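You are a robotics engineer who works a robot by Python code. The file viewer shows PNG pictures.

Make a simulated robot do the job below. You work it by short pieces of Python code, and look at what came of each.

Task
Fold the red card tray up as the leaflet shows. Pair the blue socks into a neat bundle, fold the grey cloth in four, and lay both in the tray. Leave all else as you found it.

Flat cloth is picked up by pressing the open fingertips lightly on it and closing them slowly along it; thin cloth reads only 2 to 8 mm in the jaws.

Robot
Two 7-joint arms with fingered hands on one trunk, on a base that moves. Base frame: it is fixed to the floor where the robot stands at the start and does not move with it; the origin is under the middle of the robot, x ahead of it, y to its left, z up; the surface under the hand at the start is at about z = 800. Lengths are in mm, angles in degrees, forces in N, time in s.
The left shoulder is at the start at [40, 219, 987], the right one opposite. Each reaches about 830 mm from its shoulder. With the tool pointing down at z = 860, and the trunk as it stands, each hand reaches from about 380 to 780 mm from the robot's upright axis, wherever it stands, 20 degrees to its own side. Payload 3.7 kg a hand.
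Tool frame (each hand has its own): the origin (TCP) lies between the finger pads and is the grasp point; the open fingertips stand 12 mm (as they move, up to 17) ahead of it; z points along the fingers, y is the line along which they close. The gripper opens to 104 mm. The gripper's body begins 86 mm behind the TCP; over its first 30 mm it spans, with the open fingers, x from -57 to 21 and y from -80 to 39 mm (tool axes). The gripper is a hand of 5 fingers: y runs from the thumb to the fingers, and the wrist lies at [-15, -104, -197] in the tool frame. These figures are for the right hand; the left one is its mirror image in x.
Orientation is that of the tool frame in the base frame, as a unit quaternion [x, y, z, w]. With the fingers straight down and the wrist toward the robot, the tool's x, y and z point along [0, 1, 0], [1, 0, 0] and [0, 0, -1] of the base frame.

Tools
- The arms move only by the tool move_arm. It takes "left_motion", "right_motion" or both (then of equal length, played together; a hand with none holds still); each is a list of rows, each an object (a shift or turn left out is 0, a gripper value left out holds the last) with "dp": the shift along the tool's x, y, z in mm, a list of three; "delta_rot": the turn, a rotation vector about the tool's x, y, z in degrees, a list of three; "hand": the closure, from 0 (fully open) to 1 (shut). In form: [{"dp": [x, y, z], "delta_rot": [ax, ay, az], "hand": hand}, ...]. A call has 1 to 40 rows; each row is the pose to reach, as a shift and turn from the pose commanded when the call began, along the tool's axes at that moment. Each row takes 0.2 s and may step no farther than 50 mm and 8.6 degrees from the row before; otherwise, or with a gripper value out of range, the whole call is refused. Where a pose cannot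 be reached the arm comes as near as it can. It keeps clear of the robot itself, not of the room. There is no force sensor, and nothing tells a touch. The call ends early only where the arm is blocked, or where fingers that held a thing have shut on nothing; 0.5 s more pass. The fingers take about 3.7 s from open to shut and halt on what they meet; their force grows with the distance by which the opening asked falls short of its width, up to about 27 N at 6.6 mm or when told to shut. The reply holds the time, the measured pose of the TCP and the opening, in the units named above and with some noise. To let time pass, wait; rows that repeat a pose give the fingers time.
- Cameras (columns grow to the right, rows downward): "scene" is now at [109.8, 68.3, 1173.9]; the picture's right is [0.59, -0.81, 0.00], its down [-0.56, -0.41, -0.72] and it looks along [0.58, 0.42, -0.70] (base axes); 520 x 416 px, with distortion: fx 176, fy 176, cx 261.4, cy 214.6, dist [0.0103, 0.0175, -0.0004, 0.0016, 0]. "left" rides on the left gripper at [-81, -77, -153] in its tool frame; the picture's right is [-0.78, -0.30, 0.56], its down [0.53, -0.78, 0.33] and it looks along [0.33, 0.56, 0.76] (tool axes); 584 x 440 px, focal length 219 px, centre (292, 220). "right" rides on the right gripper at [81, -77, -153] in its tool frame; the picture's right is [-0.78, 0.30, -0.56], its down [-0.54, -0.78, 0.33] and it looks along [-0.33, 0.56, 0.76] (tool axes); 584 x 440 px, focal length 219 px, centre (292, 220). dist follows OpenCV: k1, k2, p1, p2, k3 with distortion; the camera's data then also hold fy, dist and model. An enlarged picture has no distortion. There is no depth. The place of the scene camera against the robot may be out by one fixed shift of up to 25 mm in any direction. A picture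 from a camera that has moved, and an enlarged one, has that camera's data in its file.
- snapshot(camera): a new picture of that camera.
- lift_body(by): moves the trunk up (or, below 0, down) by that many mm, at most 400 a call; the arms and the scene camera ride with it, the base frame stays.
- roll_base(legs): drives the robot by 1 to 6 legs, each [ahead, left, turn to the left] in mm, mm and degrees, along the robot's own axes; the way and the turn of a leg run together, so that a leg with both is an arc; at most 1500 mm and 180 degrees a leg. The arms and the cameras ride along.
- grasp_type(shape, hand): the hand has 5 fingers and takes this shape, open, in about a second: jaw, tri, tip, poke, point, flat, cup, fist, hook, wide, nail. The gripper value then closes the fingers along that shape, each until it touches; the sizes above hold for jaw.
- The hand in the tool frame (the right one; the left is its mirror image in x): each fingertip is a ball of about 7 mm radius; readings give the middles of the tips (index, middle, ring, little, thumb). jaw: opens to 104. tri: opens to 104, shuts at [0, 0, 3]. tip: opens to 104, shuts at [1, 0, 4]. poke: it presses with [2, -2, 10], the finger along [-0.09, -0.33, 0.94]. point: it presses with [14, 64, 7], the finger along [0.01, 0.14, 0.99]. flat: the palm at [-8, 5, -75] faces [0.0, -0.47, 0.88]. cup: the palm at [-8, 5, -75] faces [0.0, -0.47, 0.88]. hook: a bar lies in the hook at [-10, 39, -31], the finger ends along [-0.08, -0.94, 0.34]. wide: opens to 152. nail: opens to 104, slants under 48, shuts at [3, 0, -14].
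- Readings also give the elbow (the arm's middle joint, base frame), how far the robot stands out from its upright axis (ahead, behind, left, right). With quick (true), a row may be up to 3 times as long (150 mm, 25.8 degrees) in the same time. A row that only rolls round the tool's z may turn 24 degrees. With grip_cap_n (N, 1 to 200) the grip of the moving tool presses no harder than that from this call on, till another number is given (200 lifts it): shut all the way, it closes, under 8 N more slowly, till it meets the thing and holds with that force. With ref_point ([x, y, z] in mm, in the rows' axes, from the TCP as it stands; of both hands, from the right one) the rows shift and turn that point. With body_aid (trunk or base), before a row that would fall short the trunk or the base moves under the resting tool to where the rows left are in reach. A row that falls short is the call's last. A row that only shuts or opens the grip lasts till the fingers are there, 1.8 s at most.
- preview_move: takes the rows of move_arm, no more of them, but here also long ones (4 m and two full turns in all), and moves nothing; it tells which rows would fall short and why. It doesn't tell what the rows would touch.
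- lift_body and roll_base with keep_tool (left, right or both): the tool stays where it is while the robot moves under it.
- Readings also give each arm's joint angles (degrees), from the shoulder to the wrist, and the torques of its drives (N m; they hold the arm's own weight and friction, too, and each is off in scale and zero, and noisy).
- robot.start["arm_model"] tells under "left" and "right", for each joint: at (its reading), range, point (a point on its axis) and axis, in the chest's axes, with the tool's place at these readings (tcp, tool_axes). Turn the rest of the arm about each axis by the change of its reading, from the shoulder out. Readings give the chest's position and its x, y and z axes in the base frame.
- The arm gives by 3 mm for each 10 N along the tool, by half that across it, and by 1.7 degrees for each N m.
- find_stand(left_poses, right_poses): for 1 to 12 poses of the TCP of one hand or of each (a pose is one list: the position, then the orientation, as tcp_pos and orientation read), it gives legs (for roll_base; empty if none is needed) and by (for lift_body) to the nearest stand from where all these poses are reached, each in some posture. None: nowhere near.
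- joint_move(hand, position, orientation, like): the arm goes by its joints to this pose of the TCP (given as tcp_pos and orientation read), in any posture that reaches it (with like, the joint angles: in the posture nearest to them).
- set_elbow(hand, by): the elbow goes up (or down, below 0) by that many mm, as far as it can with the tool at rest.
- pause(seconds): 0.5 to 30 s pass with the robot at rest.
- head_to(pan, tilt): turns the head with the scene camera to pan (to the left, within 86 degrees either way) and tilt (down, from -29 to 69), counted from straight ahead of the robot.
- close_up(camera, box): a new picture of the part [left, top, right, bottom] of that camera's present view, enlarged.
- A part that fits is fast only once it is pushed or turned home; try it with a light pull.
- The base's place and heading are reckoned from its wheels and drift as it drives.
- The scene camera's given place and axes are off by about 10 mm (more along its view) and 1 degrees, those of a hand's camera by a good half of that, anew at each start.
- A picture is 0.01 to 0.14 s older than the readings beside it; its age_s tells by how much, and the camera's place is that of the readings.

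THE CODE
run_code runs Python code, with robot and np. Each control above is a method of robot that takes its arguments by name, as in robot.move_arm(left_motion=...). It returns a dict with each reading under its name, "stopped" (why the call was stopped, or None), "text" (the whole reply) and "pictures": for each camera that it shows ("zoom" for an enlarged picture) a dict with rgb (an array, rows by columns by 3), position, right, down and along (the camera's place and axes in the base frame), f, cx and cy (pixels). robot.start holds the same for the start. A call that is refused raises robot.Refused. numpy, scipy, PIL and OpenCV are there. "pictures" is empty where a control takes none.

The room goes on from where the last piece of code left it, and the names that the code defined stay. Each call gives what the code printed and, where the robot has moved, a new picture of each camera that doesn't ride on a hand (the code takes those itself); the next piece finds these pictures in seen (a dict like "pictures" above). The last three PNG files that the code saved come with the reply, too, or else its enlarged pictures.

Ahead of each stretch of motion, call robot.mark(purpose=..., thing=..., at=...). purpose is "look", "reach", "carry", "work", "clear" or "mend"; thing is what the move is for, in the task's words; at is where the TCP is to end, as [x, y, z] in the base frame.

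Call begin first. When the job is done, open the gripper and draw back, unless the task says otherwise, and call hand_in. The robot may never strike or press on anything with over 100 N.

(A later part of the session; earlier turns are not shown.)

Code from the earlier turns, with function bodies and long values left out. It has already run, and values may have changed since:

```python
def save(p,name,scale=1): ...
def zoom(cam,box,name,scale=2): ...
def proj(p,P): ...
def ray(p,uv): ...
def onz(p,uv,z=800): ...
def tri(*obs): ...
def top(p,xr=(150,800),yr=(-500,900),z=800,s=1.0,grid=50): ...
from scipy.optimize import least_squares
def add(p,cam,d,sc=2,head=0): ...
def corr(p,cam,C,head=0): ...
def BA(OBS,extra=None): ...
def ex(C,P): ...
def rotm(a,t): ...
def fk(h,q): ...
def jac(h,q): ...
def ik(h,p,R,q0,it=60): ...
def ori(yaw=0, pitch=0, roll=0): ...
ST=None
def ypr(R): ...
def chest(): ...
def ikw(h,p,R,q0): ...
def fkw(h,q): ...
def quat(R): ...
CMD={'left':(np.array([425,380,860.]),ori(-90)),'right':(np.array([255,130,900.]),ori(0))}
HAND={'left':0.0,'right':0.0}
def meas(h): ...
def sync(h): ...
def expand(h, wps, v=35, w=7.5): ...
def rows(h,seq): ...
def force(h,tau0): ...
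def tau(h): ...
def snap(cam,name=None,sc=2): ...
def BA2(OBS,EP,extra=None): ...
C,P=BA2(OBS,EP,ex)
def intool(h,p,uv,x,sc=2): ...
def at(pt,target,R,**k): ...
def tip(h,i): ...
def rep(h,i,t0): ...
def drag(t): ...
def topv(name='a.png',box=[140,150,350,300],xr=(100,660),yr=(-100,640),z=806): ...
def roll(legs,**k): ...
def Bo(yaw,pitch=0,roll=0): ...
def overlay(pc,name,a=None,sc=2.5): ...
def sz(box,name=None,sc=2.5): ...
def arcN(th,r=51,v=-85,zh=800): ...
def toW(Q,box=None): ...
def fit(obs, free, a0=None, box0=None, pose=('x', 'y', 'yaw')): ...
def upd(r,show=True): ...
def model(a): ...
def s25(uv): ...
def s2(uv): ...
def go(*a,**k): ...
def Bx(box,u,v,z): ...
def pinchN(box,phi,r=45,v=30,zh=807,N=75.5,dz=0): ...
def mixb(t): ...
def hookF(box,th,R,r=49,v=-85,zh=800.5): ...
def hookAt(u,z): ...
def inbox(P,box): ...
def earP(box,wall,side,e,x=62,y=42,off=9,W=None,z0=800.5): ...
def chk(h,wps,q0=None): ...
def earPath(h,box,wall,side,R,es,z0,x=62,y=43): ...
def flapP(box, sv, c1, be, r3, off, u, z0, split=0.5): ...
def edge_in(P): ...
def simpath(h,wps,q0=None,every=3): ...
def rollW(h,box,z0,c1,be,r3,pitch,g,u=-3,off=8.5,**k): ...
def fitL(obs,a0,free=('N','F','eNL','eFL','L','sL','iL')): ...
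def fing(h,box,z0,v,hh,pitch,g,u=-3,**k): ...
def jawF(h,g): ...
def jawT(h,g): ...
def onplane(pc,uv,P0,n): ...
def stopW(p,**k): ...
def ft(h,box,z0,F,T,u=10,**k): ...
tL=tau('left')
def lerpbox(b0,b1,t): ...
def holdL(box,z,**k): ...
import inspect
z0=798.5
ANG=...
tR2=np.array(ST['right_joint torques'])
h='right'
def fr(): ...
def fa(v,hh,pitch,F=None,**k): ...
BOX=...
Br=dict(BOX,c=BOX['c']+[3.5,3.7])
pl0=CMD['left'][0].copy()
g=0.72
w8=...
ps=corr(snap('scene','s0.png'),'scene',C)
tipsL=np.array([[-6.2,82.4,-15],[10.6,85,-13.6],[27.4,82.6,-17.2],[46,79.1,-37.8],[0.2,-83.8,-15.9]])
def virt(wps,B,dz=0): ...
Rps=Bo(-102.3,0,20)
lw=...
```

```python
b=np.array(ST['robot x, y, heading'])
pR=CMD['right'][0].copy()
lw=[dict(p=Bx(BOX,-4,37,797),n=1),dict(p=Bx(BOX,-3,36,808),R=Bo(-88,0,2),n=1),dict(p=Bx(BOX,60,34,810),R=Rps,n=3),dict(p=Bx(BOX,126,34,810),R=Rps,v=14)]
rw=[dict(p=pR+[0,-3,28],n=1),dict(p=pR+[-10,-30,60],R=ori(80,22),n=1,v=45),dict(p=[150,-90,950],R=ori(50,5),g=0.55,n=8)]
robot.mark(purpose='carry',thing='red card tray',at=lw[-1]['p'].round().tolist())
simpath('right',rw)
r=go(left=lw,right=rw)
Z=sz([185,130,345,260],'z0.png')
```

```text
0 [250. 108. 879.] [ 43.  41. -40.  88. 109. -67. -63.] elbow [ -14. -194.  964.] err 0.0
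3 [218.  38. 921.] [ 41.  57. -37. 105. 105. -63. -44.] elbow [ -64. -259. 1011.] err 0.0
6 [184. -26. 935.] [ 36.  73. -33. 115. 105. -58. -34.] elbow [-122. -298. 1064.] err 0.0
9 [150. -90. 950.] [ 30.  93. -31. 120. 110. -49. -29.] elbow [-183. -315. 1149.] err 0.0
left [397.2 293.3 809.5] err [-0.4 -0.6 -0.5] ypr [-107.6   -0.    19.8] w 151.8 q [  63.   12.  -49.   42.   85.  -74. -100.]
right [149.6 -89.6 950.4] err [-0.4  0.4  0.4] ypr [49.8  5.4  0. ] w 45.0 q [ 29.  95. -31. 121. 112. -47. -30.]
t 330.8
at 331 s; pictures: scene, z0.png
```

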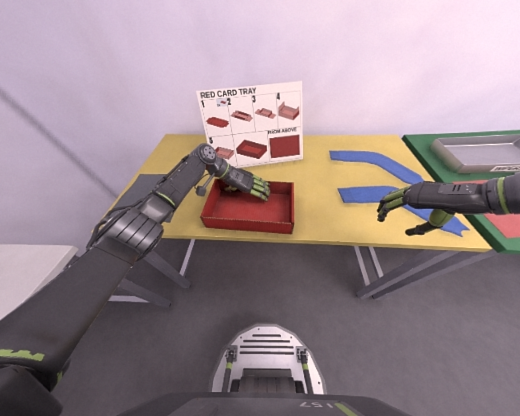

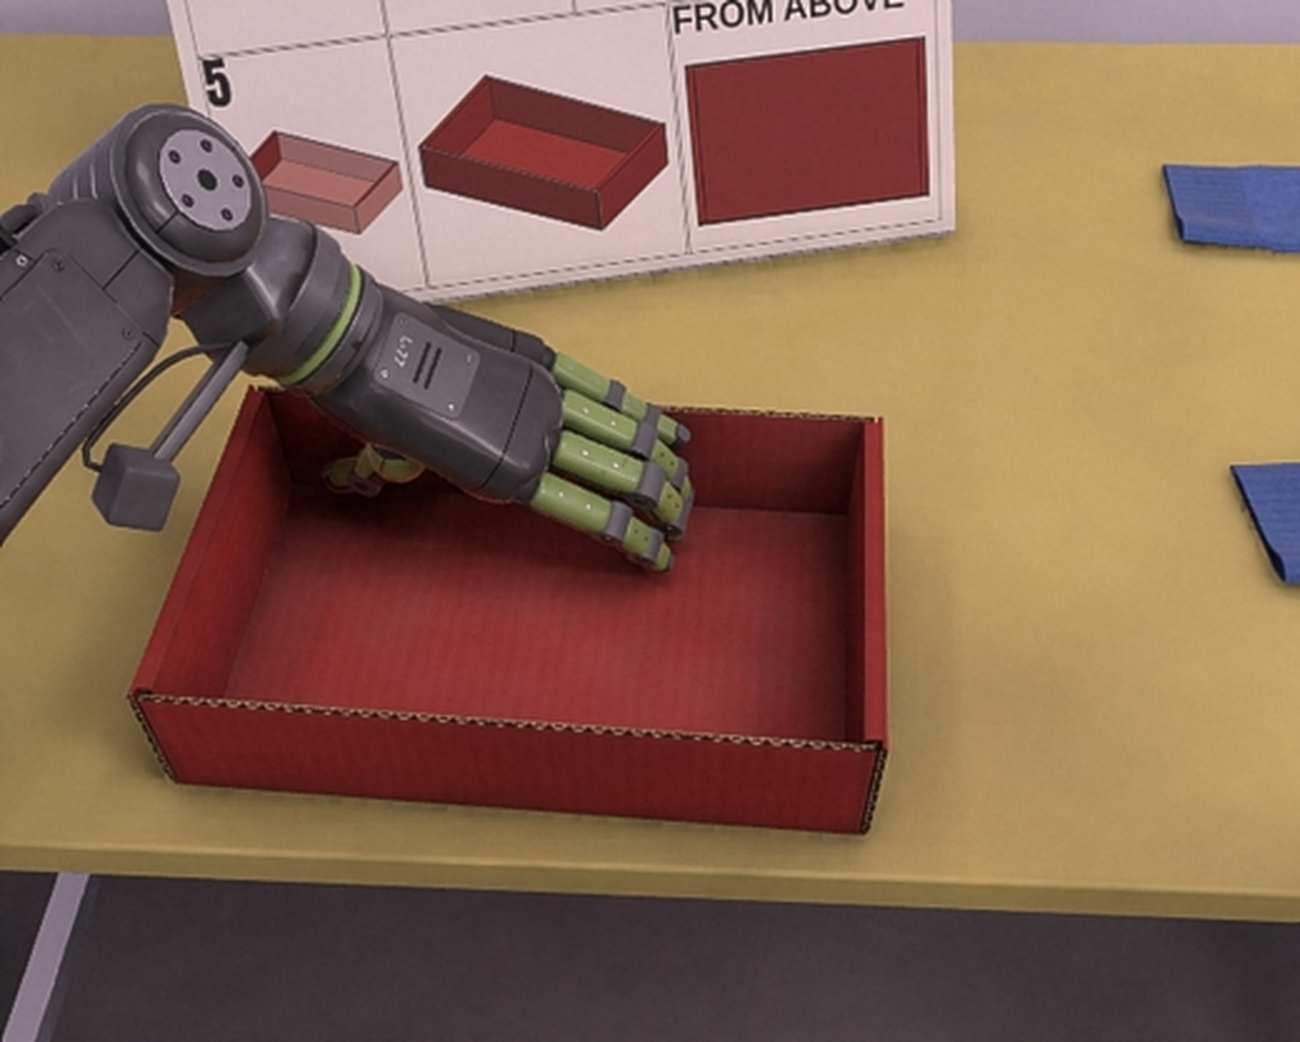

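```python
lw=[dict(p=Bx(BOX,116,32,824),R=Rps,n=1),dict(p=Bx(BOX,104,30,868),R=Bo(-96,0,15),n=1,v=48),dict(p=Bx(BOX,92,34,912),R=Bo(-89,0,11),n=1,v=48),dict(p=[350,360,945],R=ori(-72,0,5),n=3),dict(p=[335,470,950],R=ori(-25),n=6)]
simpath('left',lw)
robot.mark(purpose='clear',thing='red card tray',at=[335,470,950])
r=go(left=lw)
upd(robot.grasp_type(shape='jaw',hand='left'),False); HAND['left']=0
Z=sz([185,130,345,260],'z0.png')
b=np.array(ST['robot x, y, heading']); print(b)
```

```text
0 [387. 293. 824.] [ 62.  16. -49.  50.  85. -74. -95.] elbow [  92.  510. 1004.] err 0.0
3 [370. 294. 890.] [ 66.  19. -49.  61.  84. -79. -71.] elbow [  96.  529. 1025.] err 0.0
6 [357. 328. 928.] [ 66.  26. -47.  71.  82. -81. -51.] elbow [  86.  564. 1033.] err 0.0
9 [348. 376. 946.] [ 65.  34. -45.  80.  78. -80. -32.] elbow [  65.  603. 1035.] err 0.0
12 [341. 423. 948.] [ 61.  41. -43.  89.  71. -77. -11.] elbow [  37.  639. 1032.] err 0.0
15 [335. 470. 950.] [ 59.  47. -42.  95.  64. -77.   9.] elbow [  13.  664. 1034.] err 0.0
left [336.5 470.3 949.6] err [ 1.5  0.3 -0.4] ypr [-25.3  -0.3   0. ] w 151.8 q [ 60.  48. -44.  94.  65. -77.   9.]
right [149.6 -88.7 950.3] err [-0.4  1.3  0.3] ypr [49.9  5.4  0. ] w 45.0 q [ 29.  95. -31. 121. 112. -47. -30.]
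t 334.4
[-232.7  223.9   -0.2]
at 335 s; pictures: scene, z0.png
```

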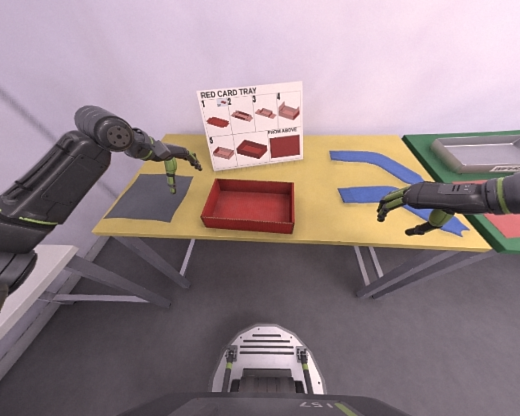

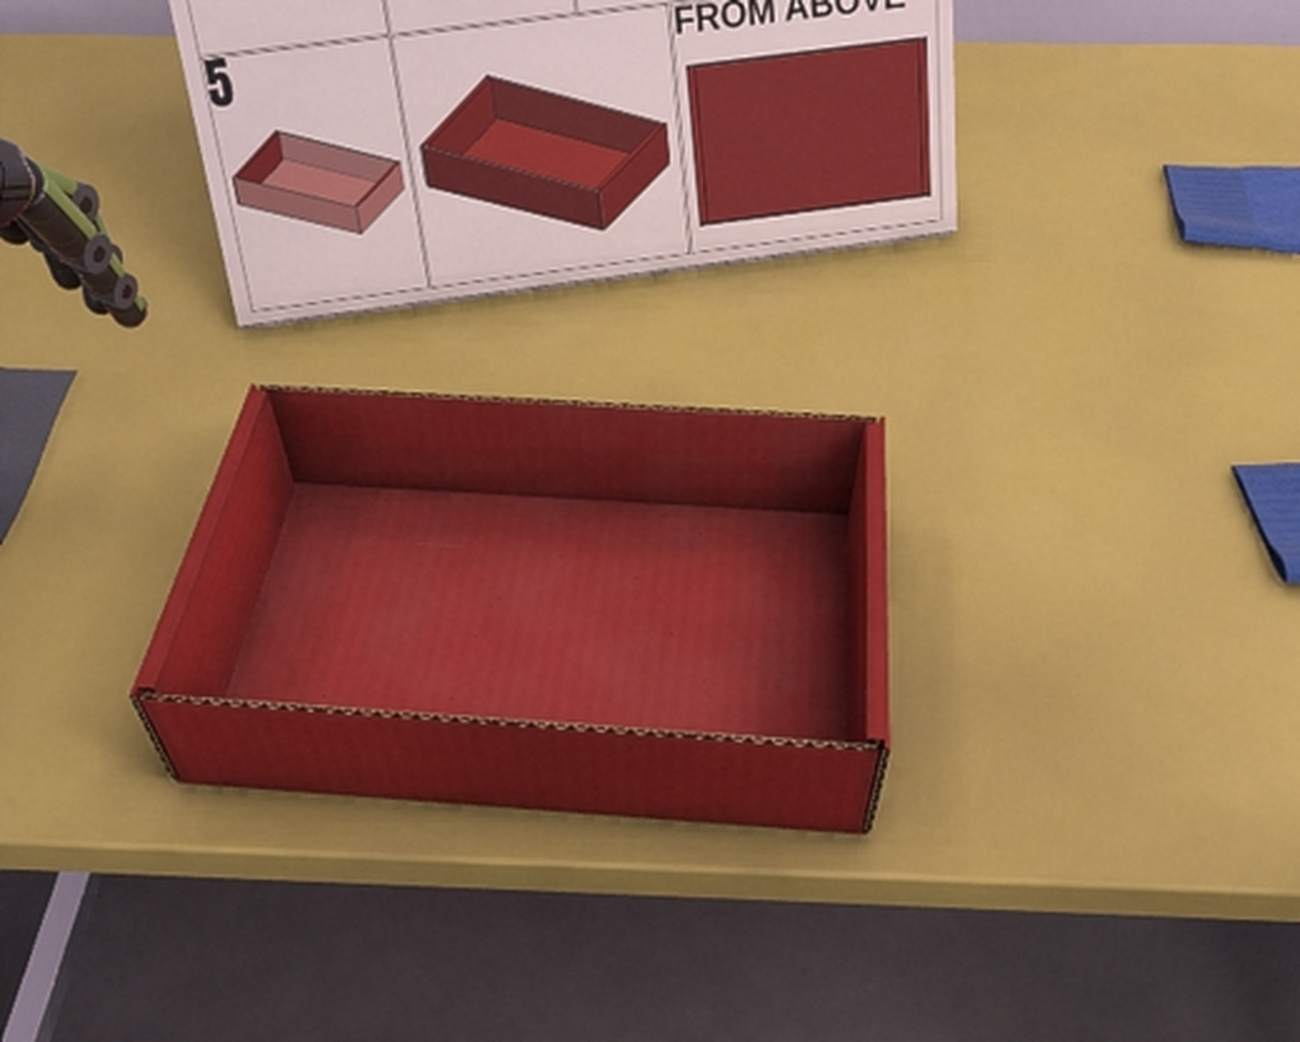

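```python
A3=dict(ANG,N=90,F=90,R=90,sR=90,iR=90,eNR=90,eFR=90)
BOX,_=fit([(Z,2.5,{('R',0):(866,833),('L',0):(175,781),('R',3):(886,741),('R',2):(883,419),('L',3):(133,694),('L',2):(252,386)})],[],A3,dict(BOX,c=BOX['c']+[58,-5]))
for px in ((238,326),(957,231)): print('leaflet',onz(Z,(np.array(px)+0.5)/2.5-0.5,802).round(0))
Zc=sz([95,160,205,235],'z1.png')
robot.mark(purpose='reach',thing='blue socks',at=[650,-125,815])
r=roll([[219,-276,-25]])
ps=corr(snap('scene','s0.png'),'scene',C,head=ST['robot x, y, heading'][2])
```

```text
rms px 2.77 {'c': [322.9, 267.4], 'yaw': -6.4, 'z': 802.8} {'N': 90.0, 'eNL': 90.0, 'eNR': 90.0, 'leaf': 0.0, 'F': 90.0, 'eFL': 90.0, 'eFR': 90.0, 'L': 90.0, 'sL': 90.0, 'iL': 90.0, 'R': 90.0, 'sR': 90.0, 'iR': 90.0}
leaflet [555. 446. 802.]
leaflet [627.  28. 802.]
[-80.3 -90.7 -26.3] None
left [ 536.  -119.9  949.6] [-1.8 -0.5 -0.4]
right [ 123.8 -540.5  949.9] [-1.5  0.5 -0.1]
at 338 s; pictures: scene, z1.png, s0.png
```

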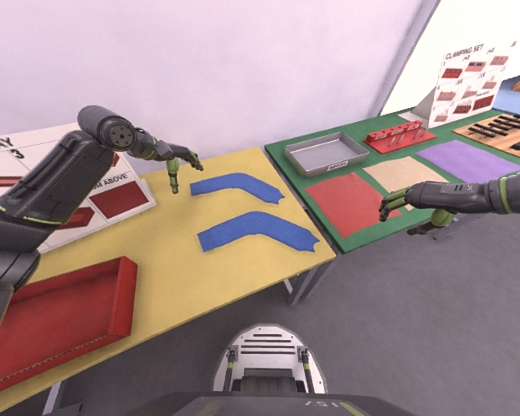

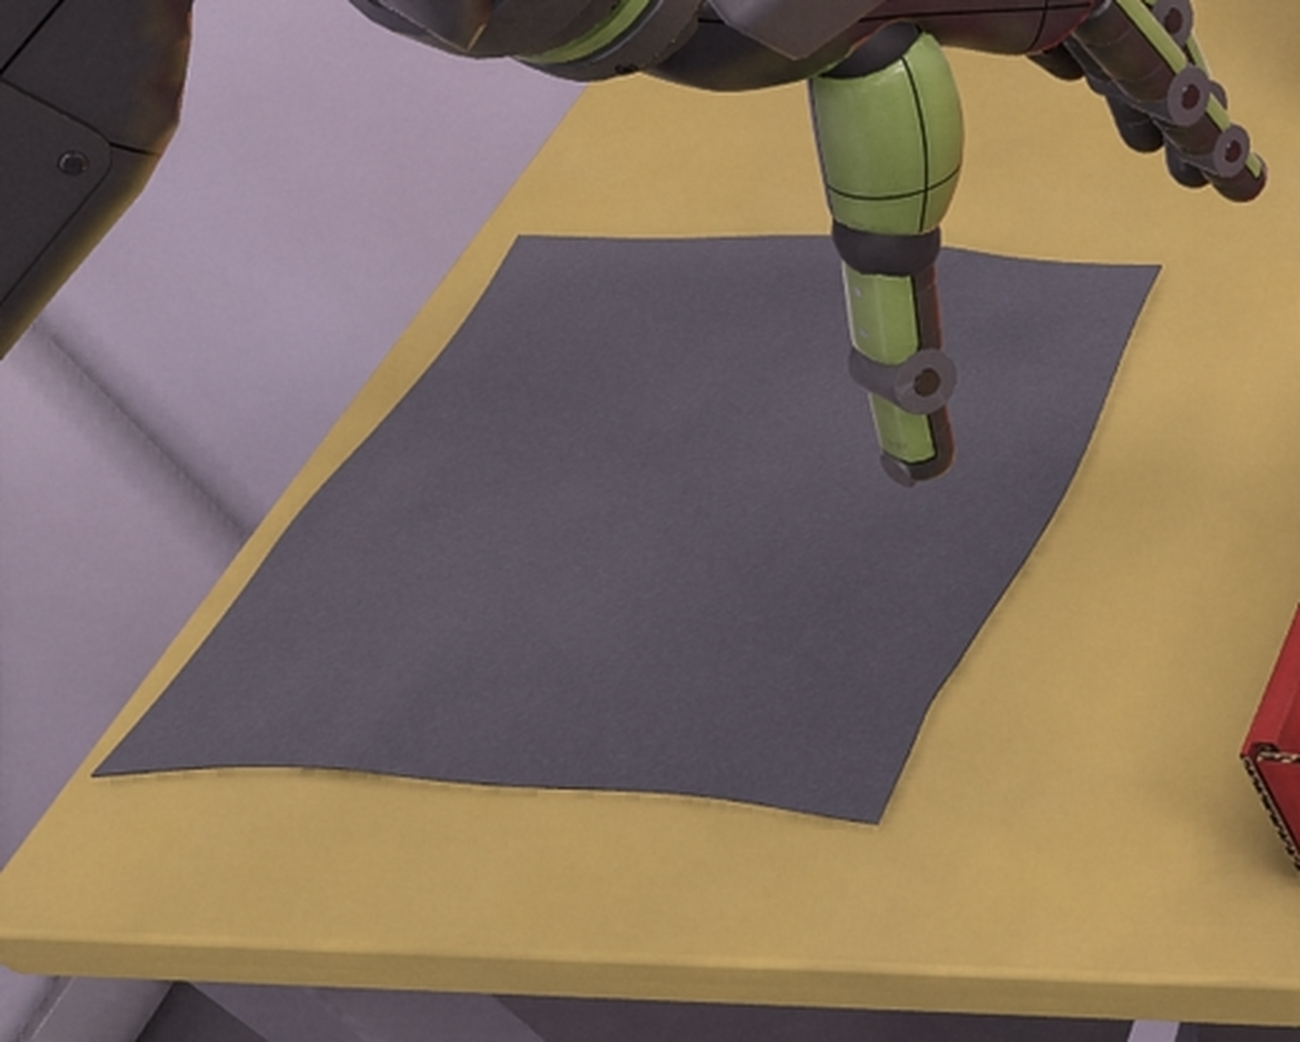

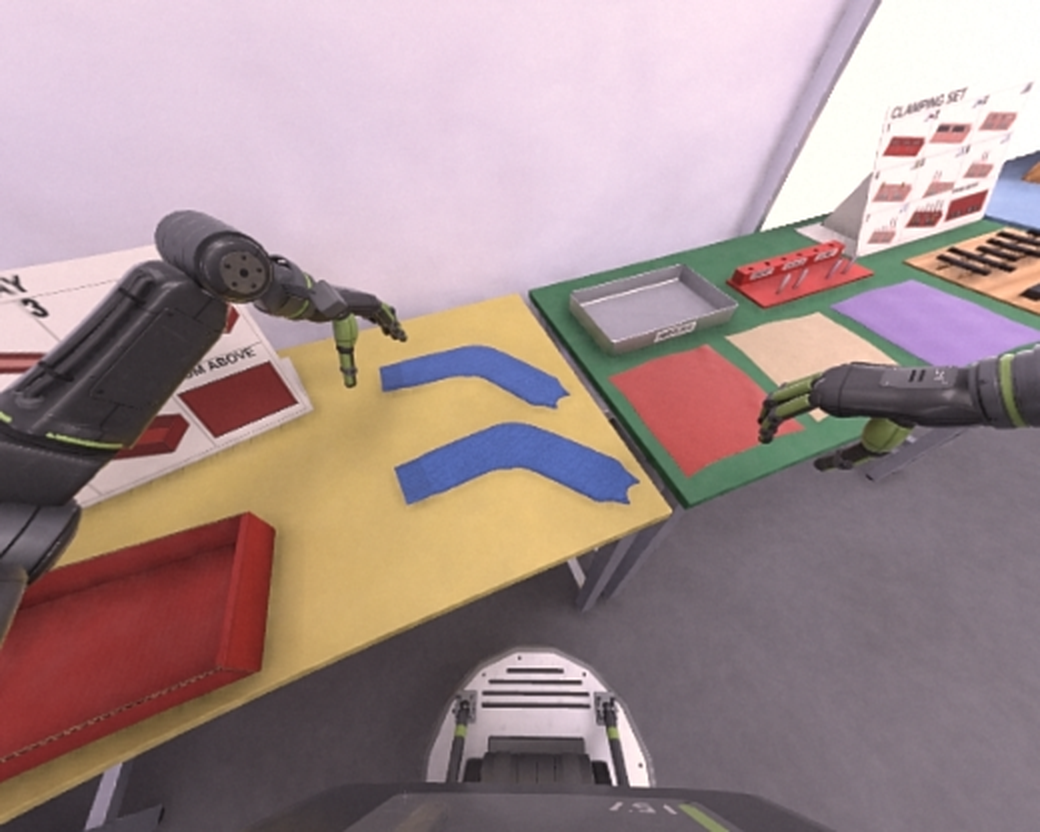

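```python
import cv2
from PIL import Image, ImageDraw
def sz(box,name=None,sc=2.5):
    Z=robot.close_up(camera='scene',box=box)['pictures']['zoom']
    if name: save(Z,name,sc)
    return corr(Z,'scene',C,head=ST['robot x, y, heading'][2])
for px in ((92,775),(879,825),(1161,266),(519,236)): print('cloth',onz(Zc,(np.array(px)+0.5)/2.5-0.5,803).round(0))
Z=sz([180,155,335,275],'z0.png')
pl=snap('left','l0.png')
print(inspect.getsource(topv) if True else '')
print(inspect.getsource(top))
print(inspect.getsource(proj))
```

```text
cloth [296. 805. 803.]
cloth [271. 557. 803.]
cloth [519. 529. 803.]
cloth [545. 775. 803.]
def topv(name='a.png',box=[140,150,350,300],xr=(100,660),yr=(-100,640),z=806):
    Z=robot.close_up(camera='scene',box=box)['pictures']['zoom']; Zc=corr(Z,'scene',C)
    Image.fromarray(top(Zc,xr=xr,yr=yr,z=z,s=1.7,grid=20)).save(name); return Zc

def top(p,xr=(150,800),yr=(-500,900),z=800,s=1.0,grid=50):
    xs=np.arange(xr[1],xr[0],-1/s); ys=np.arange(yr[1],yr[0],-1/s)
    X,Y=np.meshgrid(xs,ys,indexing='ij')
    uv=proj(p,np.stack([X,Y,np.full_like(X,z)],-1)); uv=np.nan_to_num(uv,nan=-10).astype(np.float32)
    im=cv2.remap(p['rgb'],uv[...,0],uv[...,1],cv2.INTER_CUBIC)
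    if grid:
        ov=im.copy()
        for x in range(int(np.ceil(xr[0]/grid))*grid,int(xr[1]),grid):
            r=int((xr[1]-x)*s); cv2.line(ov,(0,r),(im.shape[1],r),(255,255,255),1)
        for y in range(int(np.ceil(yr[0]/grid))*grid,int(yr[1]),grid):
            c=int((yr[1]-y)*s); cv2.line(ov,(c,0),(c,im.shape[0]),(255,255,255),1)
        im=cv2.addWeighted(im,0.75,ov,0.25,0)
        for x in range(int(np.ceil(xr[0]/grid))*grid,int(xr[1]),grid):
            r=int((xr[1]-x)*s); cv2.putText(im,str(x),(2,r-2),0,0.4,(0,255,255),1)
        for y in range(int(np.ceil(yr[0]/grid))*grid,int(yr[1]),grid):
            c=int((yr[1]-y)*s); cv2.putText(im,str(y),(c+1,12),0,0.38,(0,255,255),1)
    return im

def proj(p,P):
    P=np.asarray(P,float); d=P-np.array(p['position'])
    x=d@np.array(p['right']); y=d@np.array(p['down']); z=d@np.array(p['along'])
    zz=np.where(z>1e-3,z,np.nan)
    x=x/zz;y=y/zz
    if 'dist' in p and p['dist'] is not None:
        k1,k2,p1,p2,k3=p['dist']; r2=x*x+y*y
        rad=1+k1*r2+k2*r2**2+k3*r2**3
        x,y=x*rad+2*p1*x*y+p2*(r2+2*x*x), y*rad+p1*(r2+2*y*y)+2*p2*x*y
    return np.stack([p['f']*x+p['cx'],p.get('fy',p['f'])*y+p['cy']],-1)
at 338 s; pictures: z0.png, l0.png
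```

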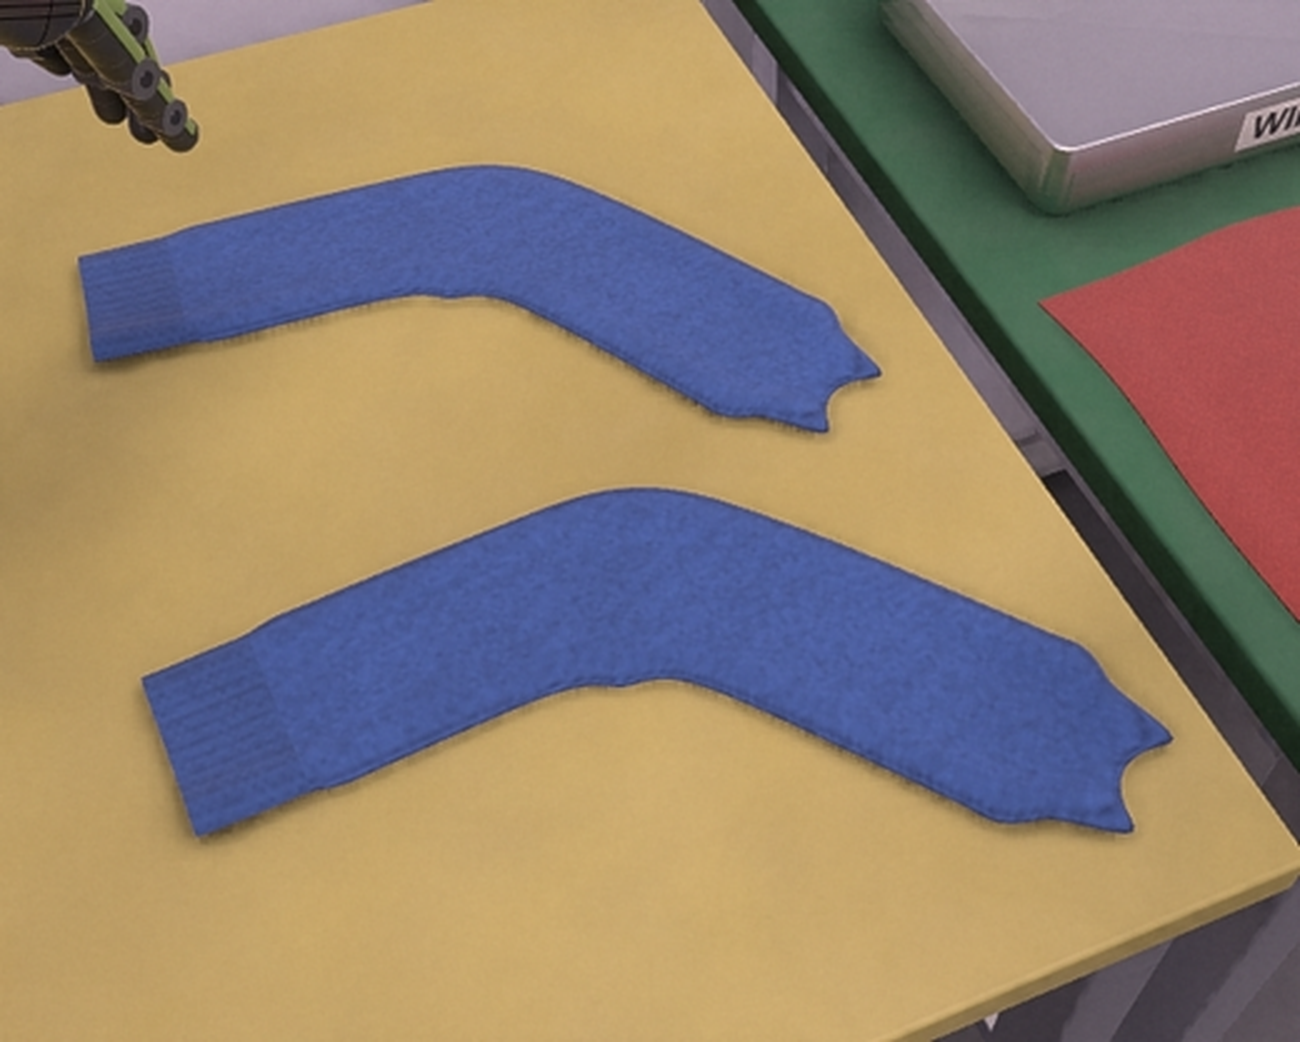

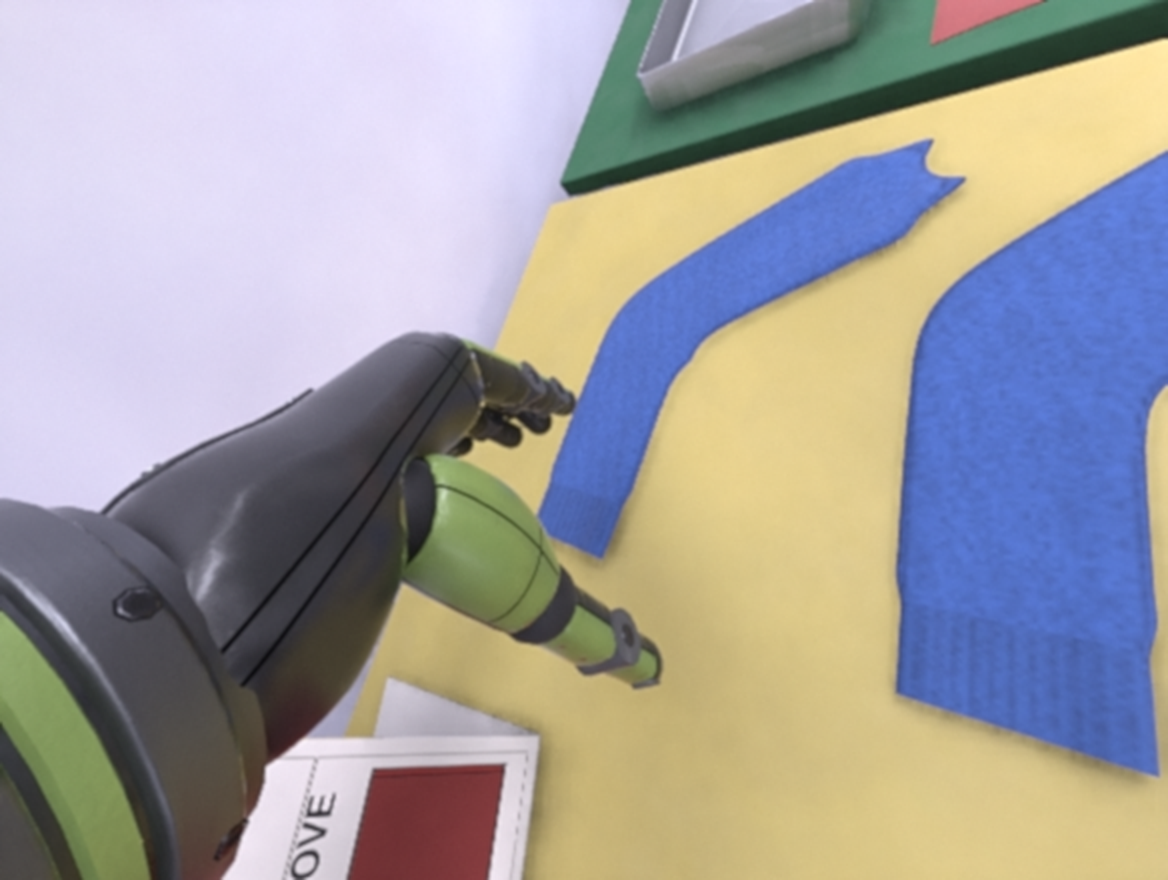

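```python
plc=corr(pl,'left',C)
Image.fromarray(top(Z,xr=(140,760),yr=(-500,0),z=806,s=1.7,grid=20)).save('a.png')
prs={'farcuffN':((95,361),(603,558)),'nearcuffF':((143,679),(897,692)),'nearcuffN':((197,835),(1159,775)),'fartoeN':((828,431),(964,179)),'fartoeF':((880,374),(932,140))}
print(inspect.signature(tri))
for k,(a,b) in prs.items():
    ua=(np.array(a)+0.5)/2.5-0.5; ub=(np.array(b)+0.5)/2-0.5
    print(k,onz(Z,ua,808).round(1),onz(plc,ub,808).round(1))
def blue(p):
    im=p['rgb'].astype(int); return ((im[...,2]-im[...,0]>35)&(im[...,2]-im[...,1]>25)).astype(np.uint8)
def outl(p,z,mask=blue,minA=400):
    cs,_=cv2.findContours(mask(p),cv2.RETR_EXTERNAL,cv2.CHAIN_APPROX_NONE)
    return [np.array([onz(p,q[0].astype(float),z)[:2] for q in c[::2]]) for c in sorted(cs,key=cv2.contourArea,reverse=True) if cv2.contourArea(c)>minA]
O=outl(Z,806); print([ (len(o),o.mean(0).round(1),cv2.contourArea(o.astype(np.float32))) for o in O])
SN,SF=O[0],O[1]
from scipy.spatial import cKDTree
def rig(P,v,c): return (P-c)@rotm([0,0,1],np.radians(v[2]))[:2,:2].T+c+v[:2]
def icp(A,B,v0):
    t=cKDTree(B); c=A.mean(0)
    s=least_squares(lambda v:t.query(rig(A,v,c))[0],v0,loss='soft_l1',f_scale=3); return s.x,c,np.mean(s.fun)
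vS,cS,e=icp(SF,SN,np.r_[SN.mean(0)-SF.mean(0),0]); print(vS,cS,e)
```

```text
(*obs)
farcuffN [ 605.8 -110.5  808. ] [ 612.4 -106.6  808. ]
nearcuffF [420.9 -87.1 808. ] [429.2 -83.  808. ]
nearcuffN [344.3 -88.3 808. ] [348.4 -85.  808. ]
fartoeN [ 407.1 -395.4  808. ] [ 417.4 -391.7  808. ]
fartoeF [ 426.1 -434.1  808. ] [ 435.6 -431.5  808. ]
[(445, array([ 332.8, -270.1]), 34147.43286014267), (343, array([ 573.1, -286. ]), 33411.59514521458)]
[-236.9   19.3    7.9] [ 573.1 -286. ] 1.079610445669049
at 338 s; pictures: a.png
```

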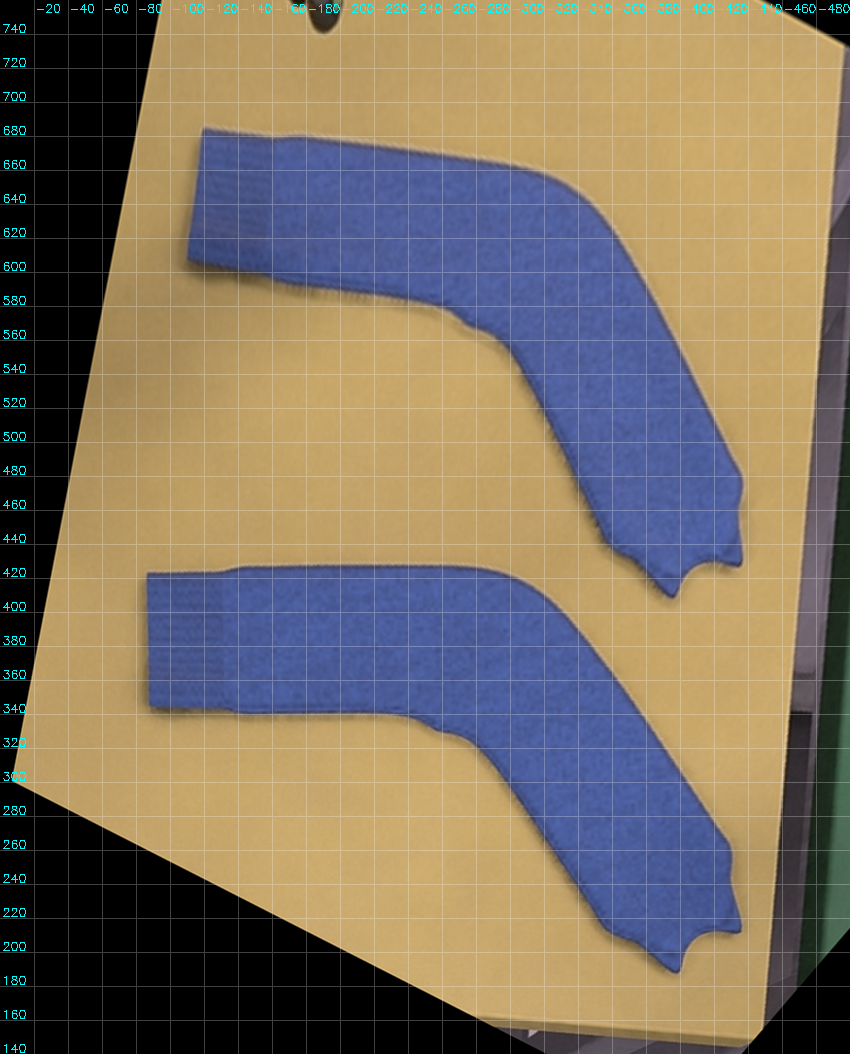

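```python
OL=np.array([5,3.5]); OR=np.array([3.5,4.])
gC=np.array([638.,-157]); gT=np.array([467.,-388])
pC,pT=rig(np.array([gC,gT]),vS,cS); print(pC,pT)
lw=[dict(p=np.r_[gC+OL-[12,-3],872],R=ori(-67),g=0.45,n=8),dict(p=np.r_[gC+OL,842],R=ori(-68),g=0.58,n=3)]
rw=[dict(p=np.r_[gT+OR-[30,12],870],R=ori(27),g=0.58,n=9,v=42),dict(p=np.r_[gT+OR,834],R=ori(27),n=2)]
ql=simpath('left',lw+[dict(p=np.r_[gC+OL,817]),dict(p=np.r_[(gC+pC)/2,960],R=ori(-64)),dict(p=np.r_[pC,822],R=ori(-60))],every=4)
qr=simpath('right',rw+[dict(p=np.r_[gT+OR,808]),dict(p=np.r_[(gT+pT)/2,960],R=ori(31)),dict(p=np.r_[pT,814],R=ori(35))],every=4)
```

```text
[ 382.6 -130. ] [ 245.2 -382.4]
0 [ 549. -123.  940.] [ 60.  46. -44.  90.  66. -75.   4.] elbow [ 334.  190. 1036.] err 0.0
4 [ 596. -139.  901.] [ 62.  39. -45.  70.  70. -70. -17.] elbow [ 344.  149. 1031.] err 0.0
8 [ 635. -152.  862.] [ 67.  29. -46.  46.  75. -67. -38.] elbow [ 353.   94. 1038.] err 0.0
12 [ 621. -152.  841.] [ 63.  31. -46.  51.  74. -65. -36.] elbow [ 347.  107. 1021.] err 0.0
16 [ 532. -145.  936.] [ 61.  44. -45.  88.  72. -75.  -7.] elbow [ 337.  178. 1034.] err 0.0
20 [ 446. -137.  891.] [ 49.  52. -46. 110.  63. -70.  10.] elbow [ 307.  226. 1012.] err 0.0
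23 [ 383. -130.  822.] [ 36.  54. -49. 121.  49. -64.  22.] elbow [276. 252. 986.] err 0.0
0 [ 160. -525.  941.] [ 29.  77. -24. 119.  95. -61. -18.] elbow [-230. -608. 1078.] err 0.0
4 [ 300. -460.  906.] [ 49.  43. -40. 103.  71. -75.  -9.] elbow [ -61. -579.  991.] err 0.0
8 [ 440. -396.  870.] [ 61.  17. -50.  70.  62. -70. -16.] elbow [  72. -499.  999.] err 0.0
12 [ 451. -384.  833.] [ 59.  14. -51.  65.  61. -66. -19.] elbow [  78. -483.  988.] err 0.0
16 [ 375. -385.  935.] [ 61.  25. -47.  91.  66. -80.  -7.] elbow [  41. -534. 1007.] err 0.0
20 [ 301. -384.  887.] [ 50.  36. -46. 107.  66. -77.  -6.] elbow [ -30. -558.  974.] err 0.0
23 [ 245. -382.  814.] [ 36.  44. -46. 114.  63. -68. -10.] elbow [ -98. -563.  950.] err 0.0
at 338 s; pictures: none, as the robot has not moved
```

```python
robot.mark(purpose='reach',thing='far blue sock',at=[643,-153,817])
r=go(left=lw,right=rw)
tL=np.array(ST['left_joint torques']); tR=np.array(ST['right_joint torques'])
eL0=meas('left')[0]-CMD['left'][0]; eR0=meas('right')[0]-CMD['right'][0]
print(np.array(ST['left_fingertips']),np.array(ST['right_fingertips']))
pl=zoom('left',[200,170,400,330],'l0.png'); pr=zoom('right',[184,170,384,330],'r0.png')
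Z=sz([180,155,335,275],'z0.png')
```

```text
left [ 642.  -152.8  840.4] err [-1.   0.7 -1.6] ypr [-68.   -0.1   0. ] w 43.5 q [ 66.  27. -44.  41.  74. -65. -42.]
right [ 469.8 -383.6  835.7] err [-0.7  0.4  1.7] ypr [27.1  0.3 -0.2] w 44.7 q [ 62.  12. -52.  60.  62. -64. -20.]
t 341.6
[[ -6.2  29.1   4.4]
 [ 11.2  28.5   4. ]
 [ 26.7  29.3   0. ]
 [ 42.9  32.1 -12.6]
 [  0.  -29.5   2.7]] [[  6.   30.    4.6]
 [-10.5  30.    3.3]
 [-27.8  29.7  -0.3]
 [-41.7  32.  -12.2]
 [  0.4 -29.9   3.1]]
at 342 s; pictures: scene, l0.png, r0.png, z0.png
```

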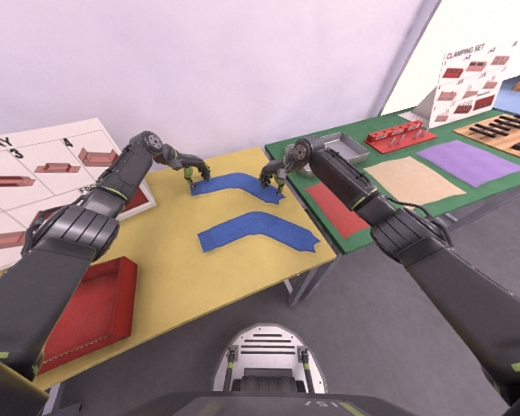

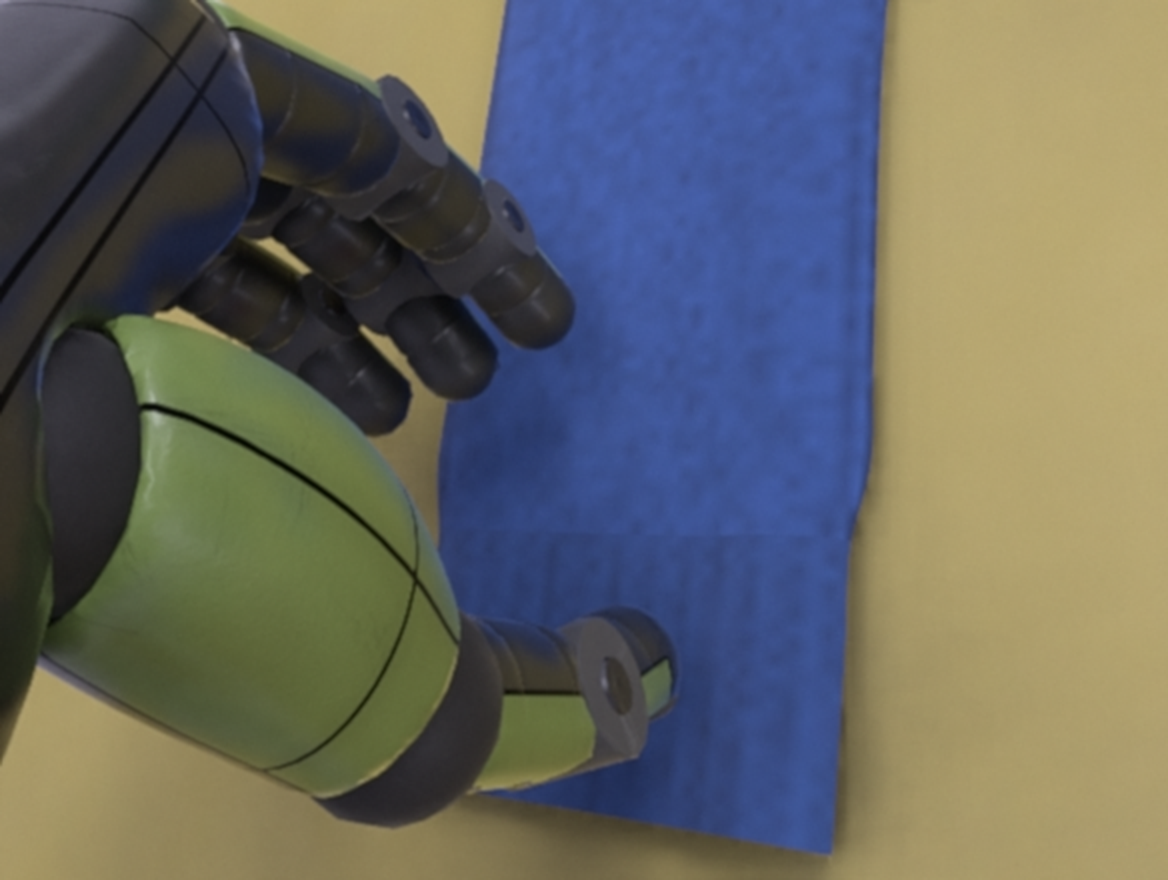

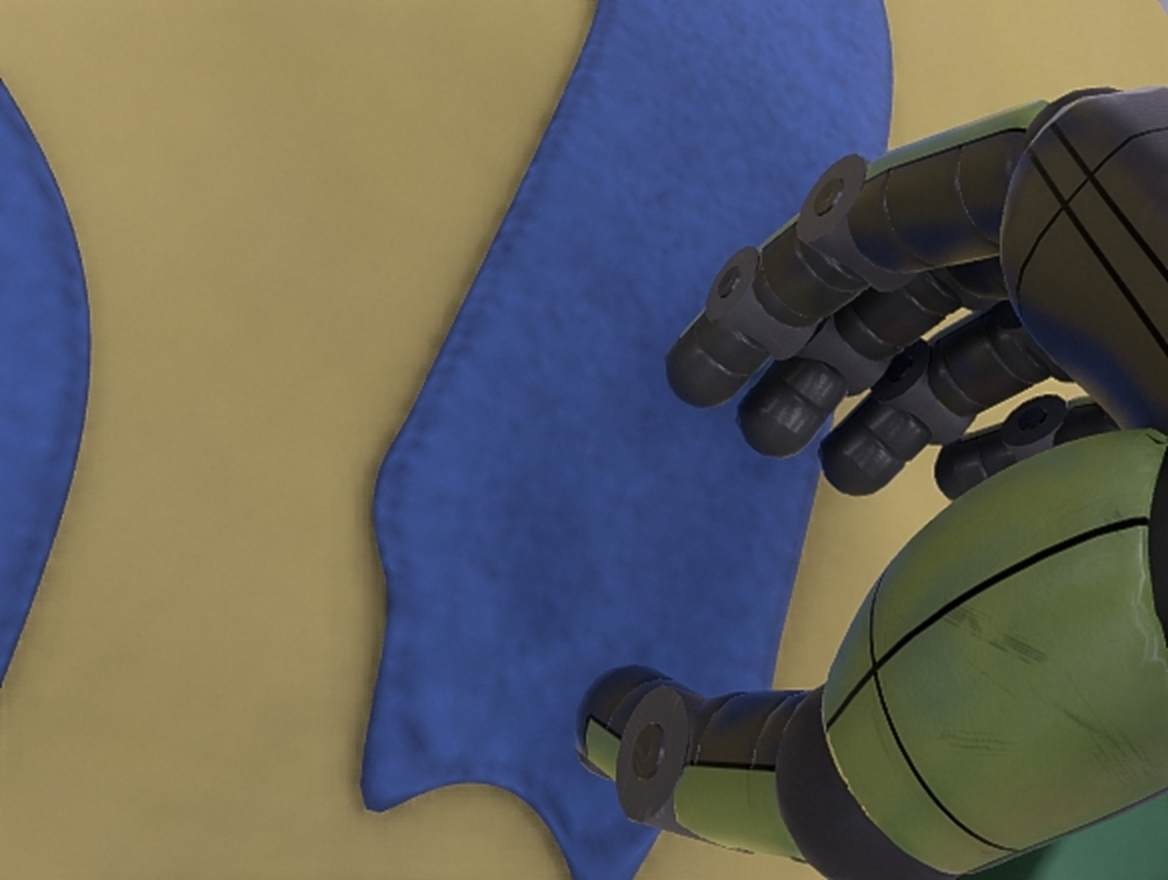

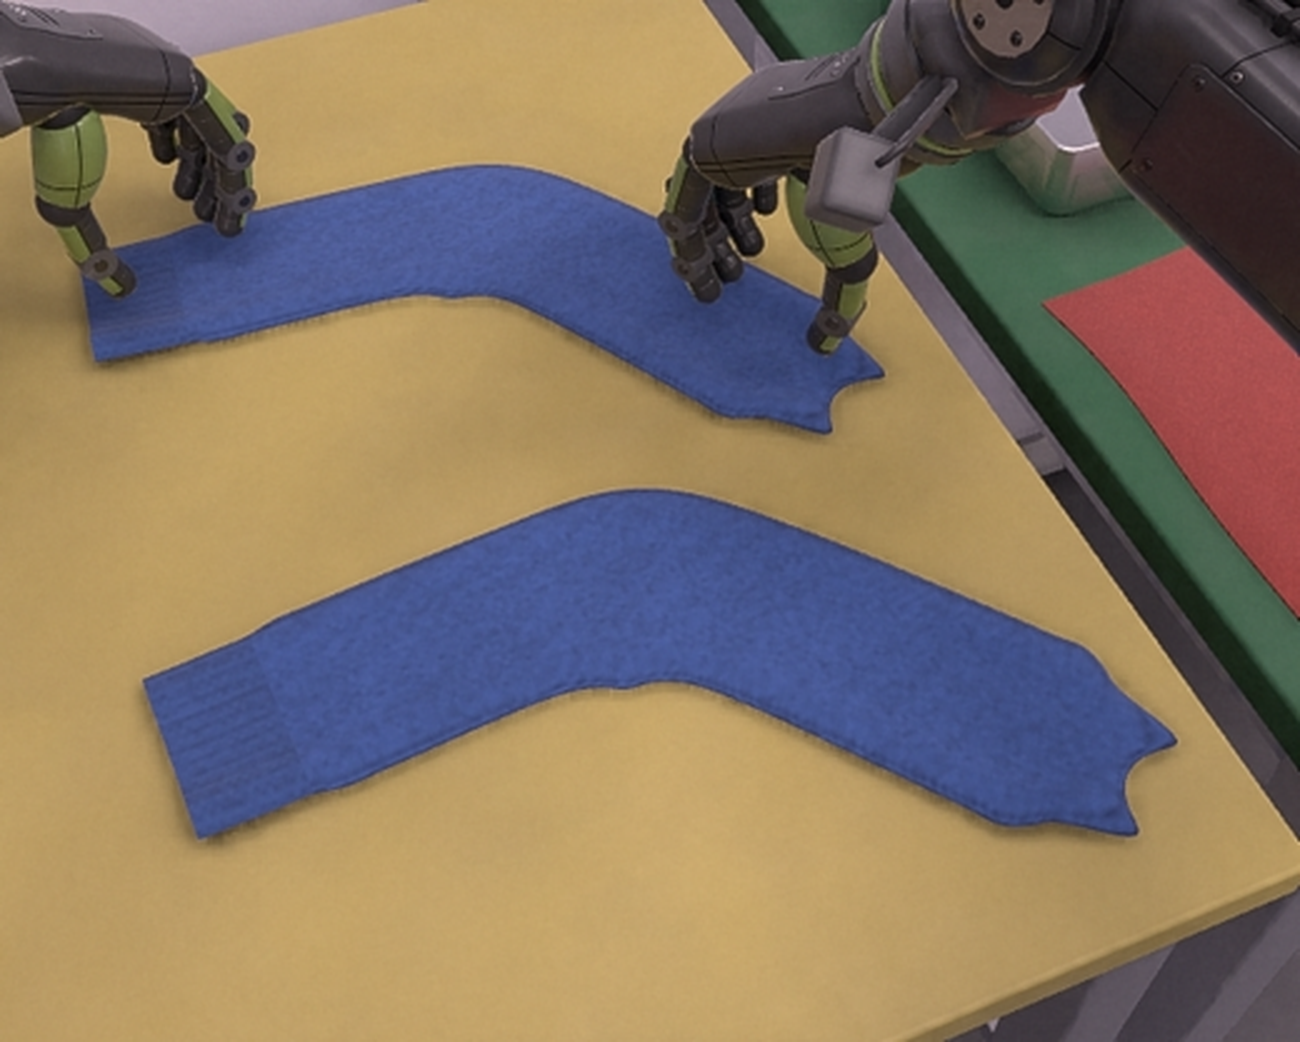

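```python
RL=ori(-68,1.5); RR=ori(27,1.5)
r=go(left=[dict(p=np.r_[gC+OL,826],R=RL),dict(p=np.r_[gC+OL,816],n=2)],right=[dict(p=np.r_[gT+OR,817],R=RR),dict(p=np.r_[gT+OR,807],n=2)])
rep('left',4,tL); rep('right',4,tR)
pl=zoom('left',[240,190,380,300],'l0.png'); pr=zoom('right',[204,190,344,300],'r0.png')
```

```text
left [ 642.  -152.8  820. ] err [-1.   0.7  4. ] ypr [-67.9   1.4  -0. ] w 43.5 q [ 64.  26. -43.  38.  75. -62. -46.]
right [ 469.2 -383.9  810.7] err [-1.3  0.1  3.7] ypr [27.1  1.6 -0.2] w 44.4 q [ 59.  11. -52.  58.  62. -60. -23.]
t 342.6
e [-1.   0.7  4. ] F [-0.7  1.3  7.8] tip [ 630.9 -125.5  816.6] [ -6.2  29.1   4.4   0.  -29.5   2.7] ypr [-67.9   1.4  -0. ]
e [-1.3  0.1  3.7] F [-0.9 -0.9  3.5] tip [ 442.5 -397.1  806.8] [  6.   30.    4.6   0.4 -29.9   3.1] ypr [27.1  1.6 -0.2]
at 343 s; pictures: scene, l0.png, r0.png
```

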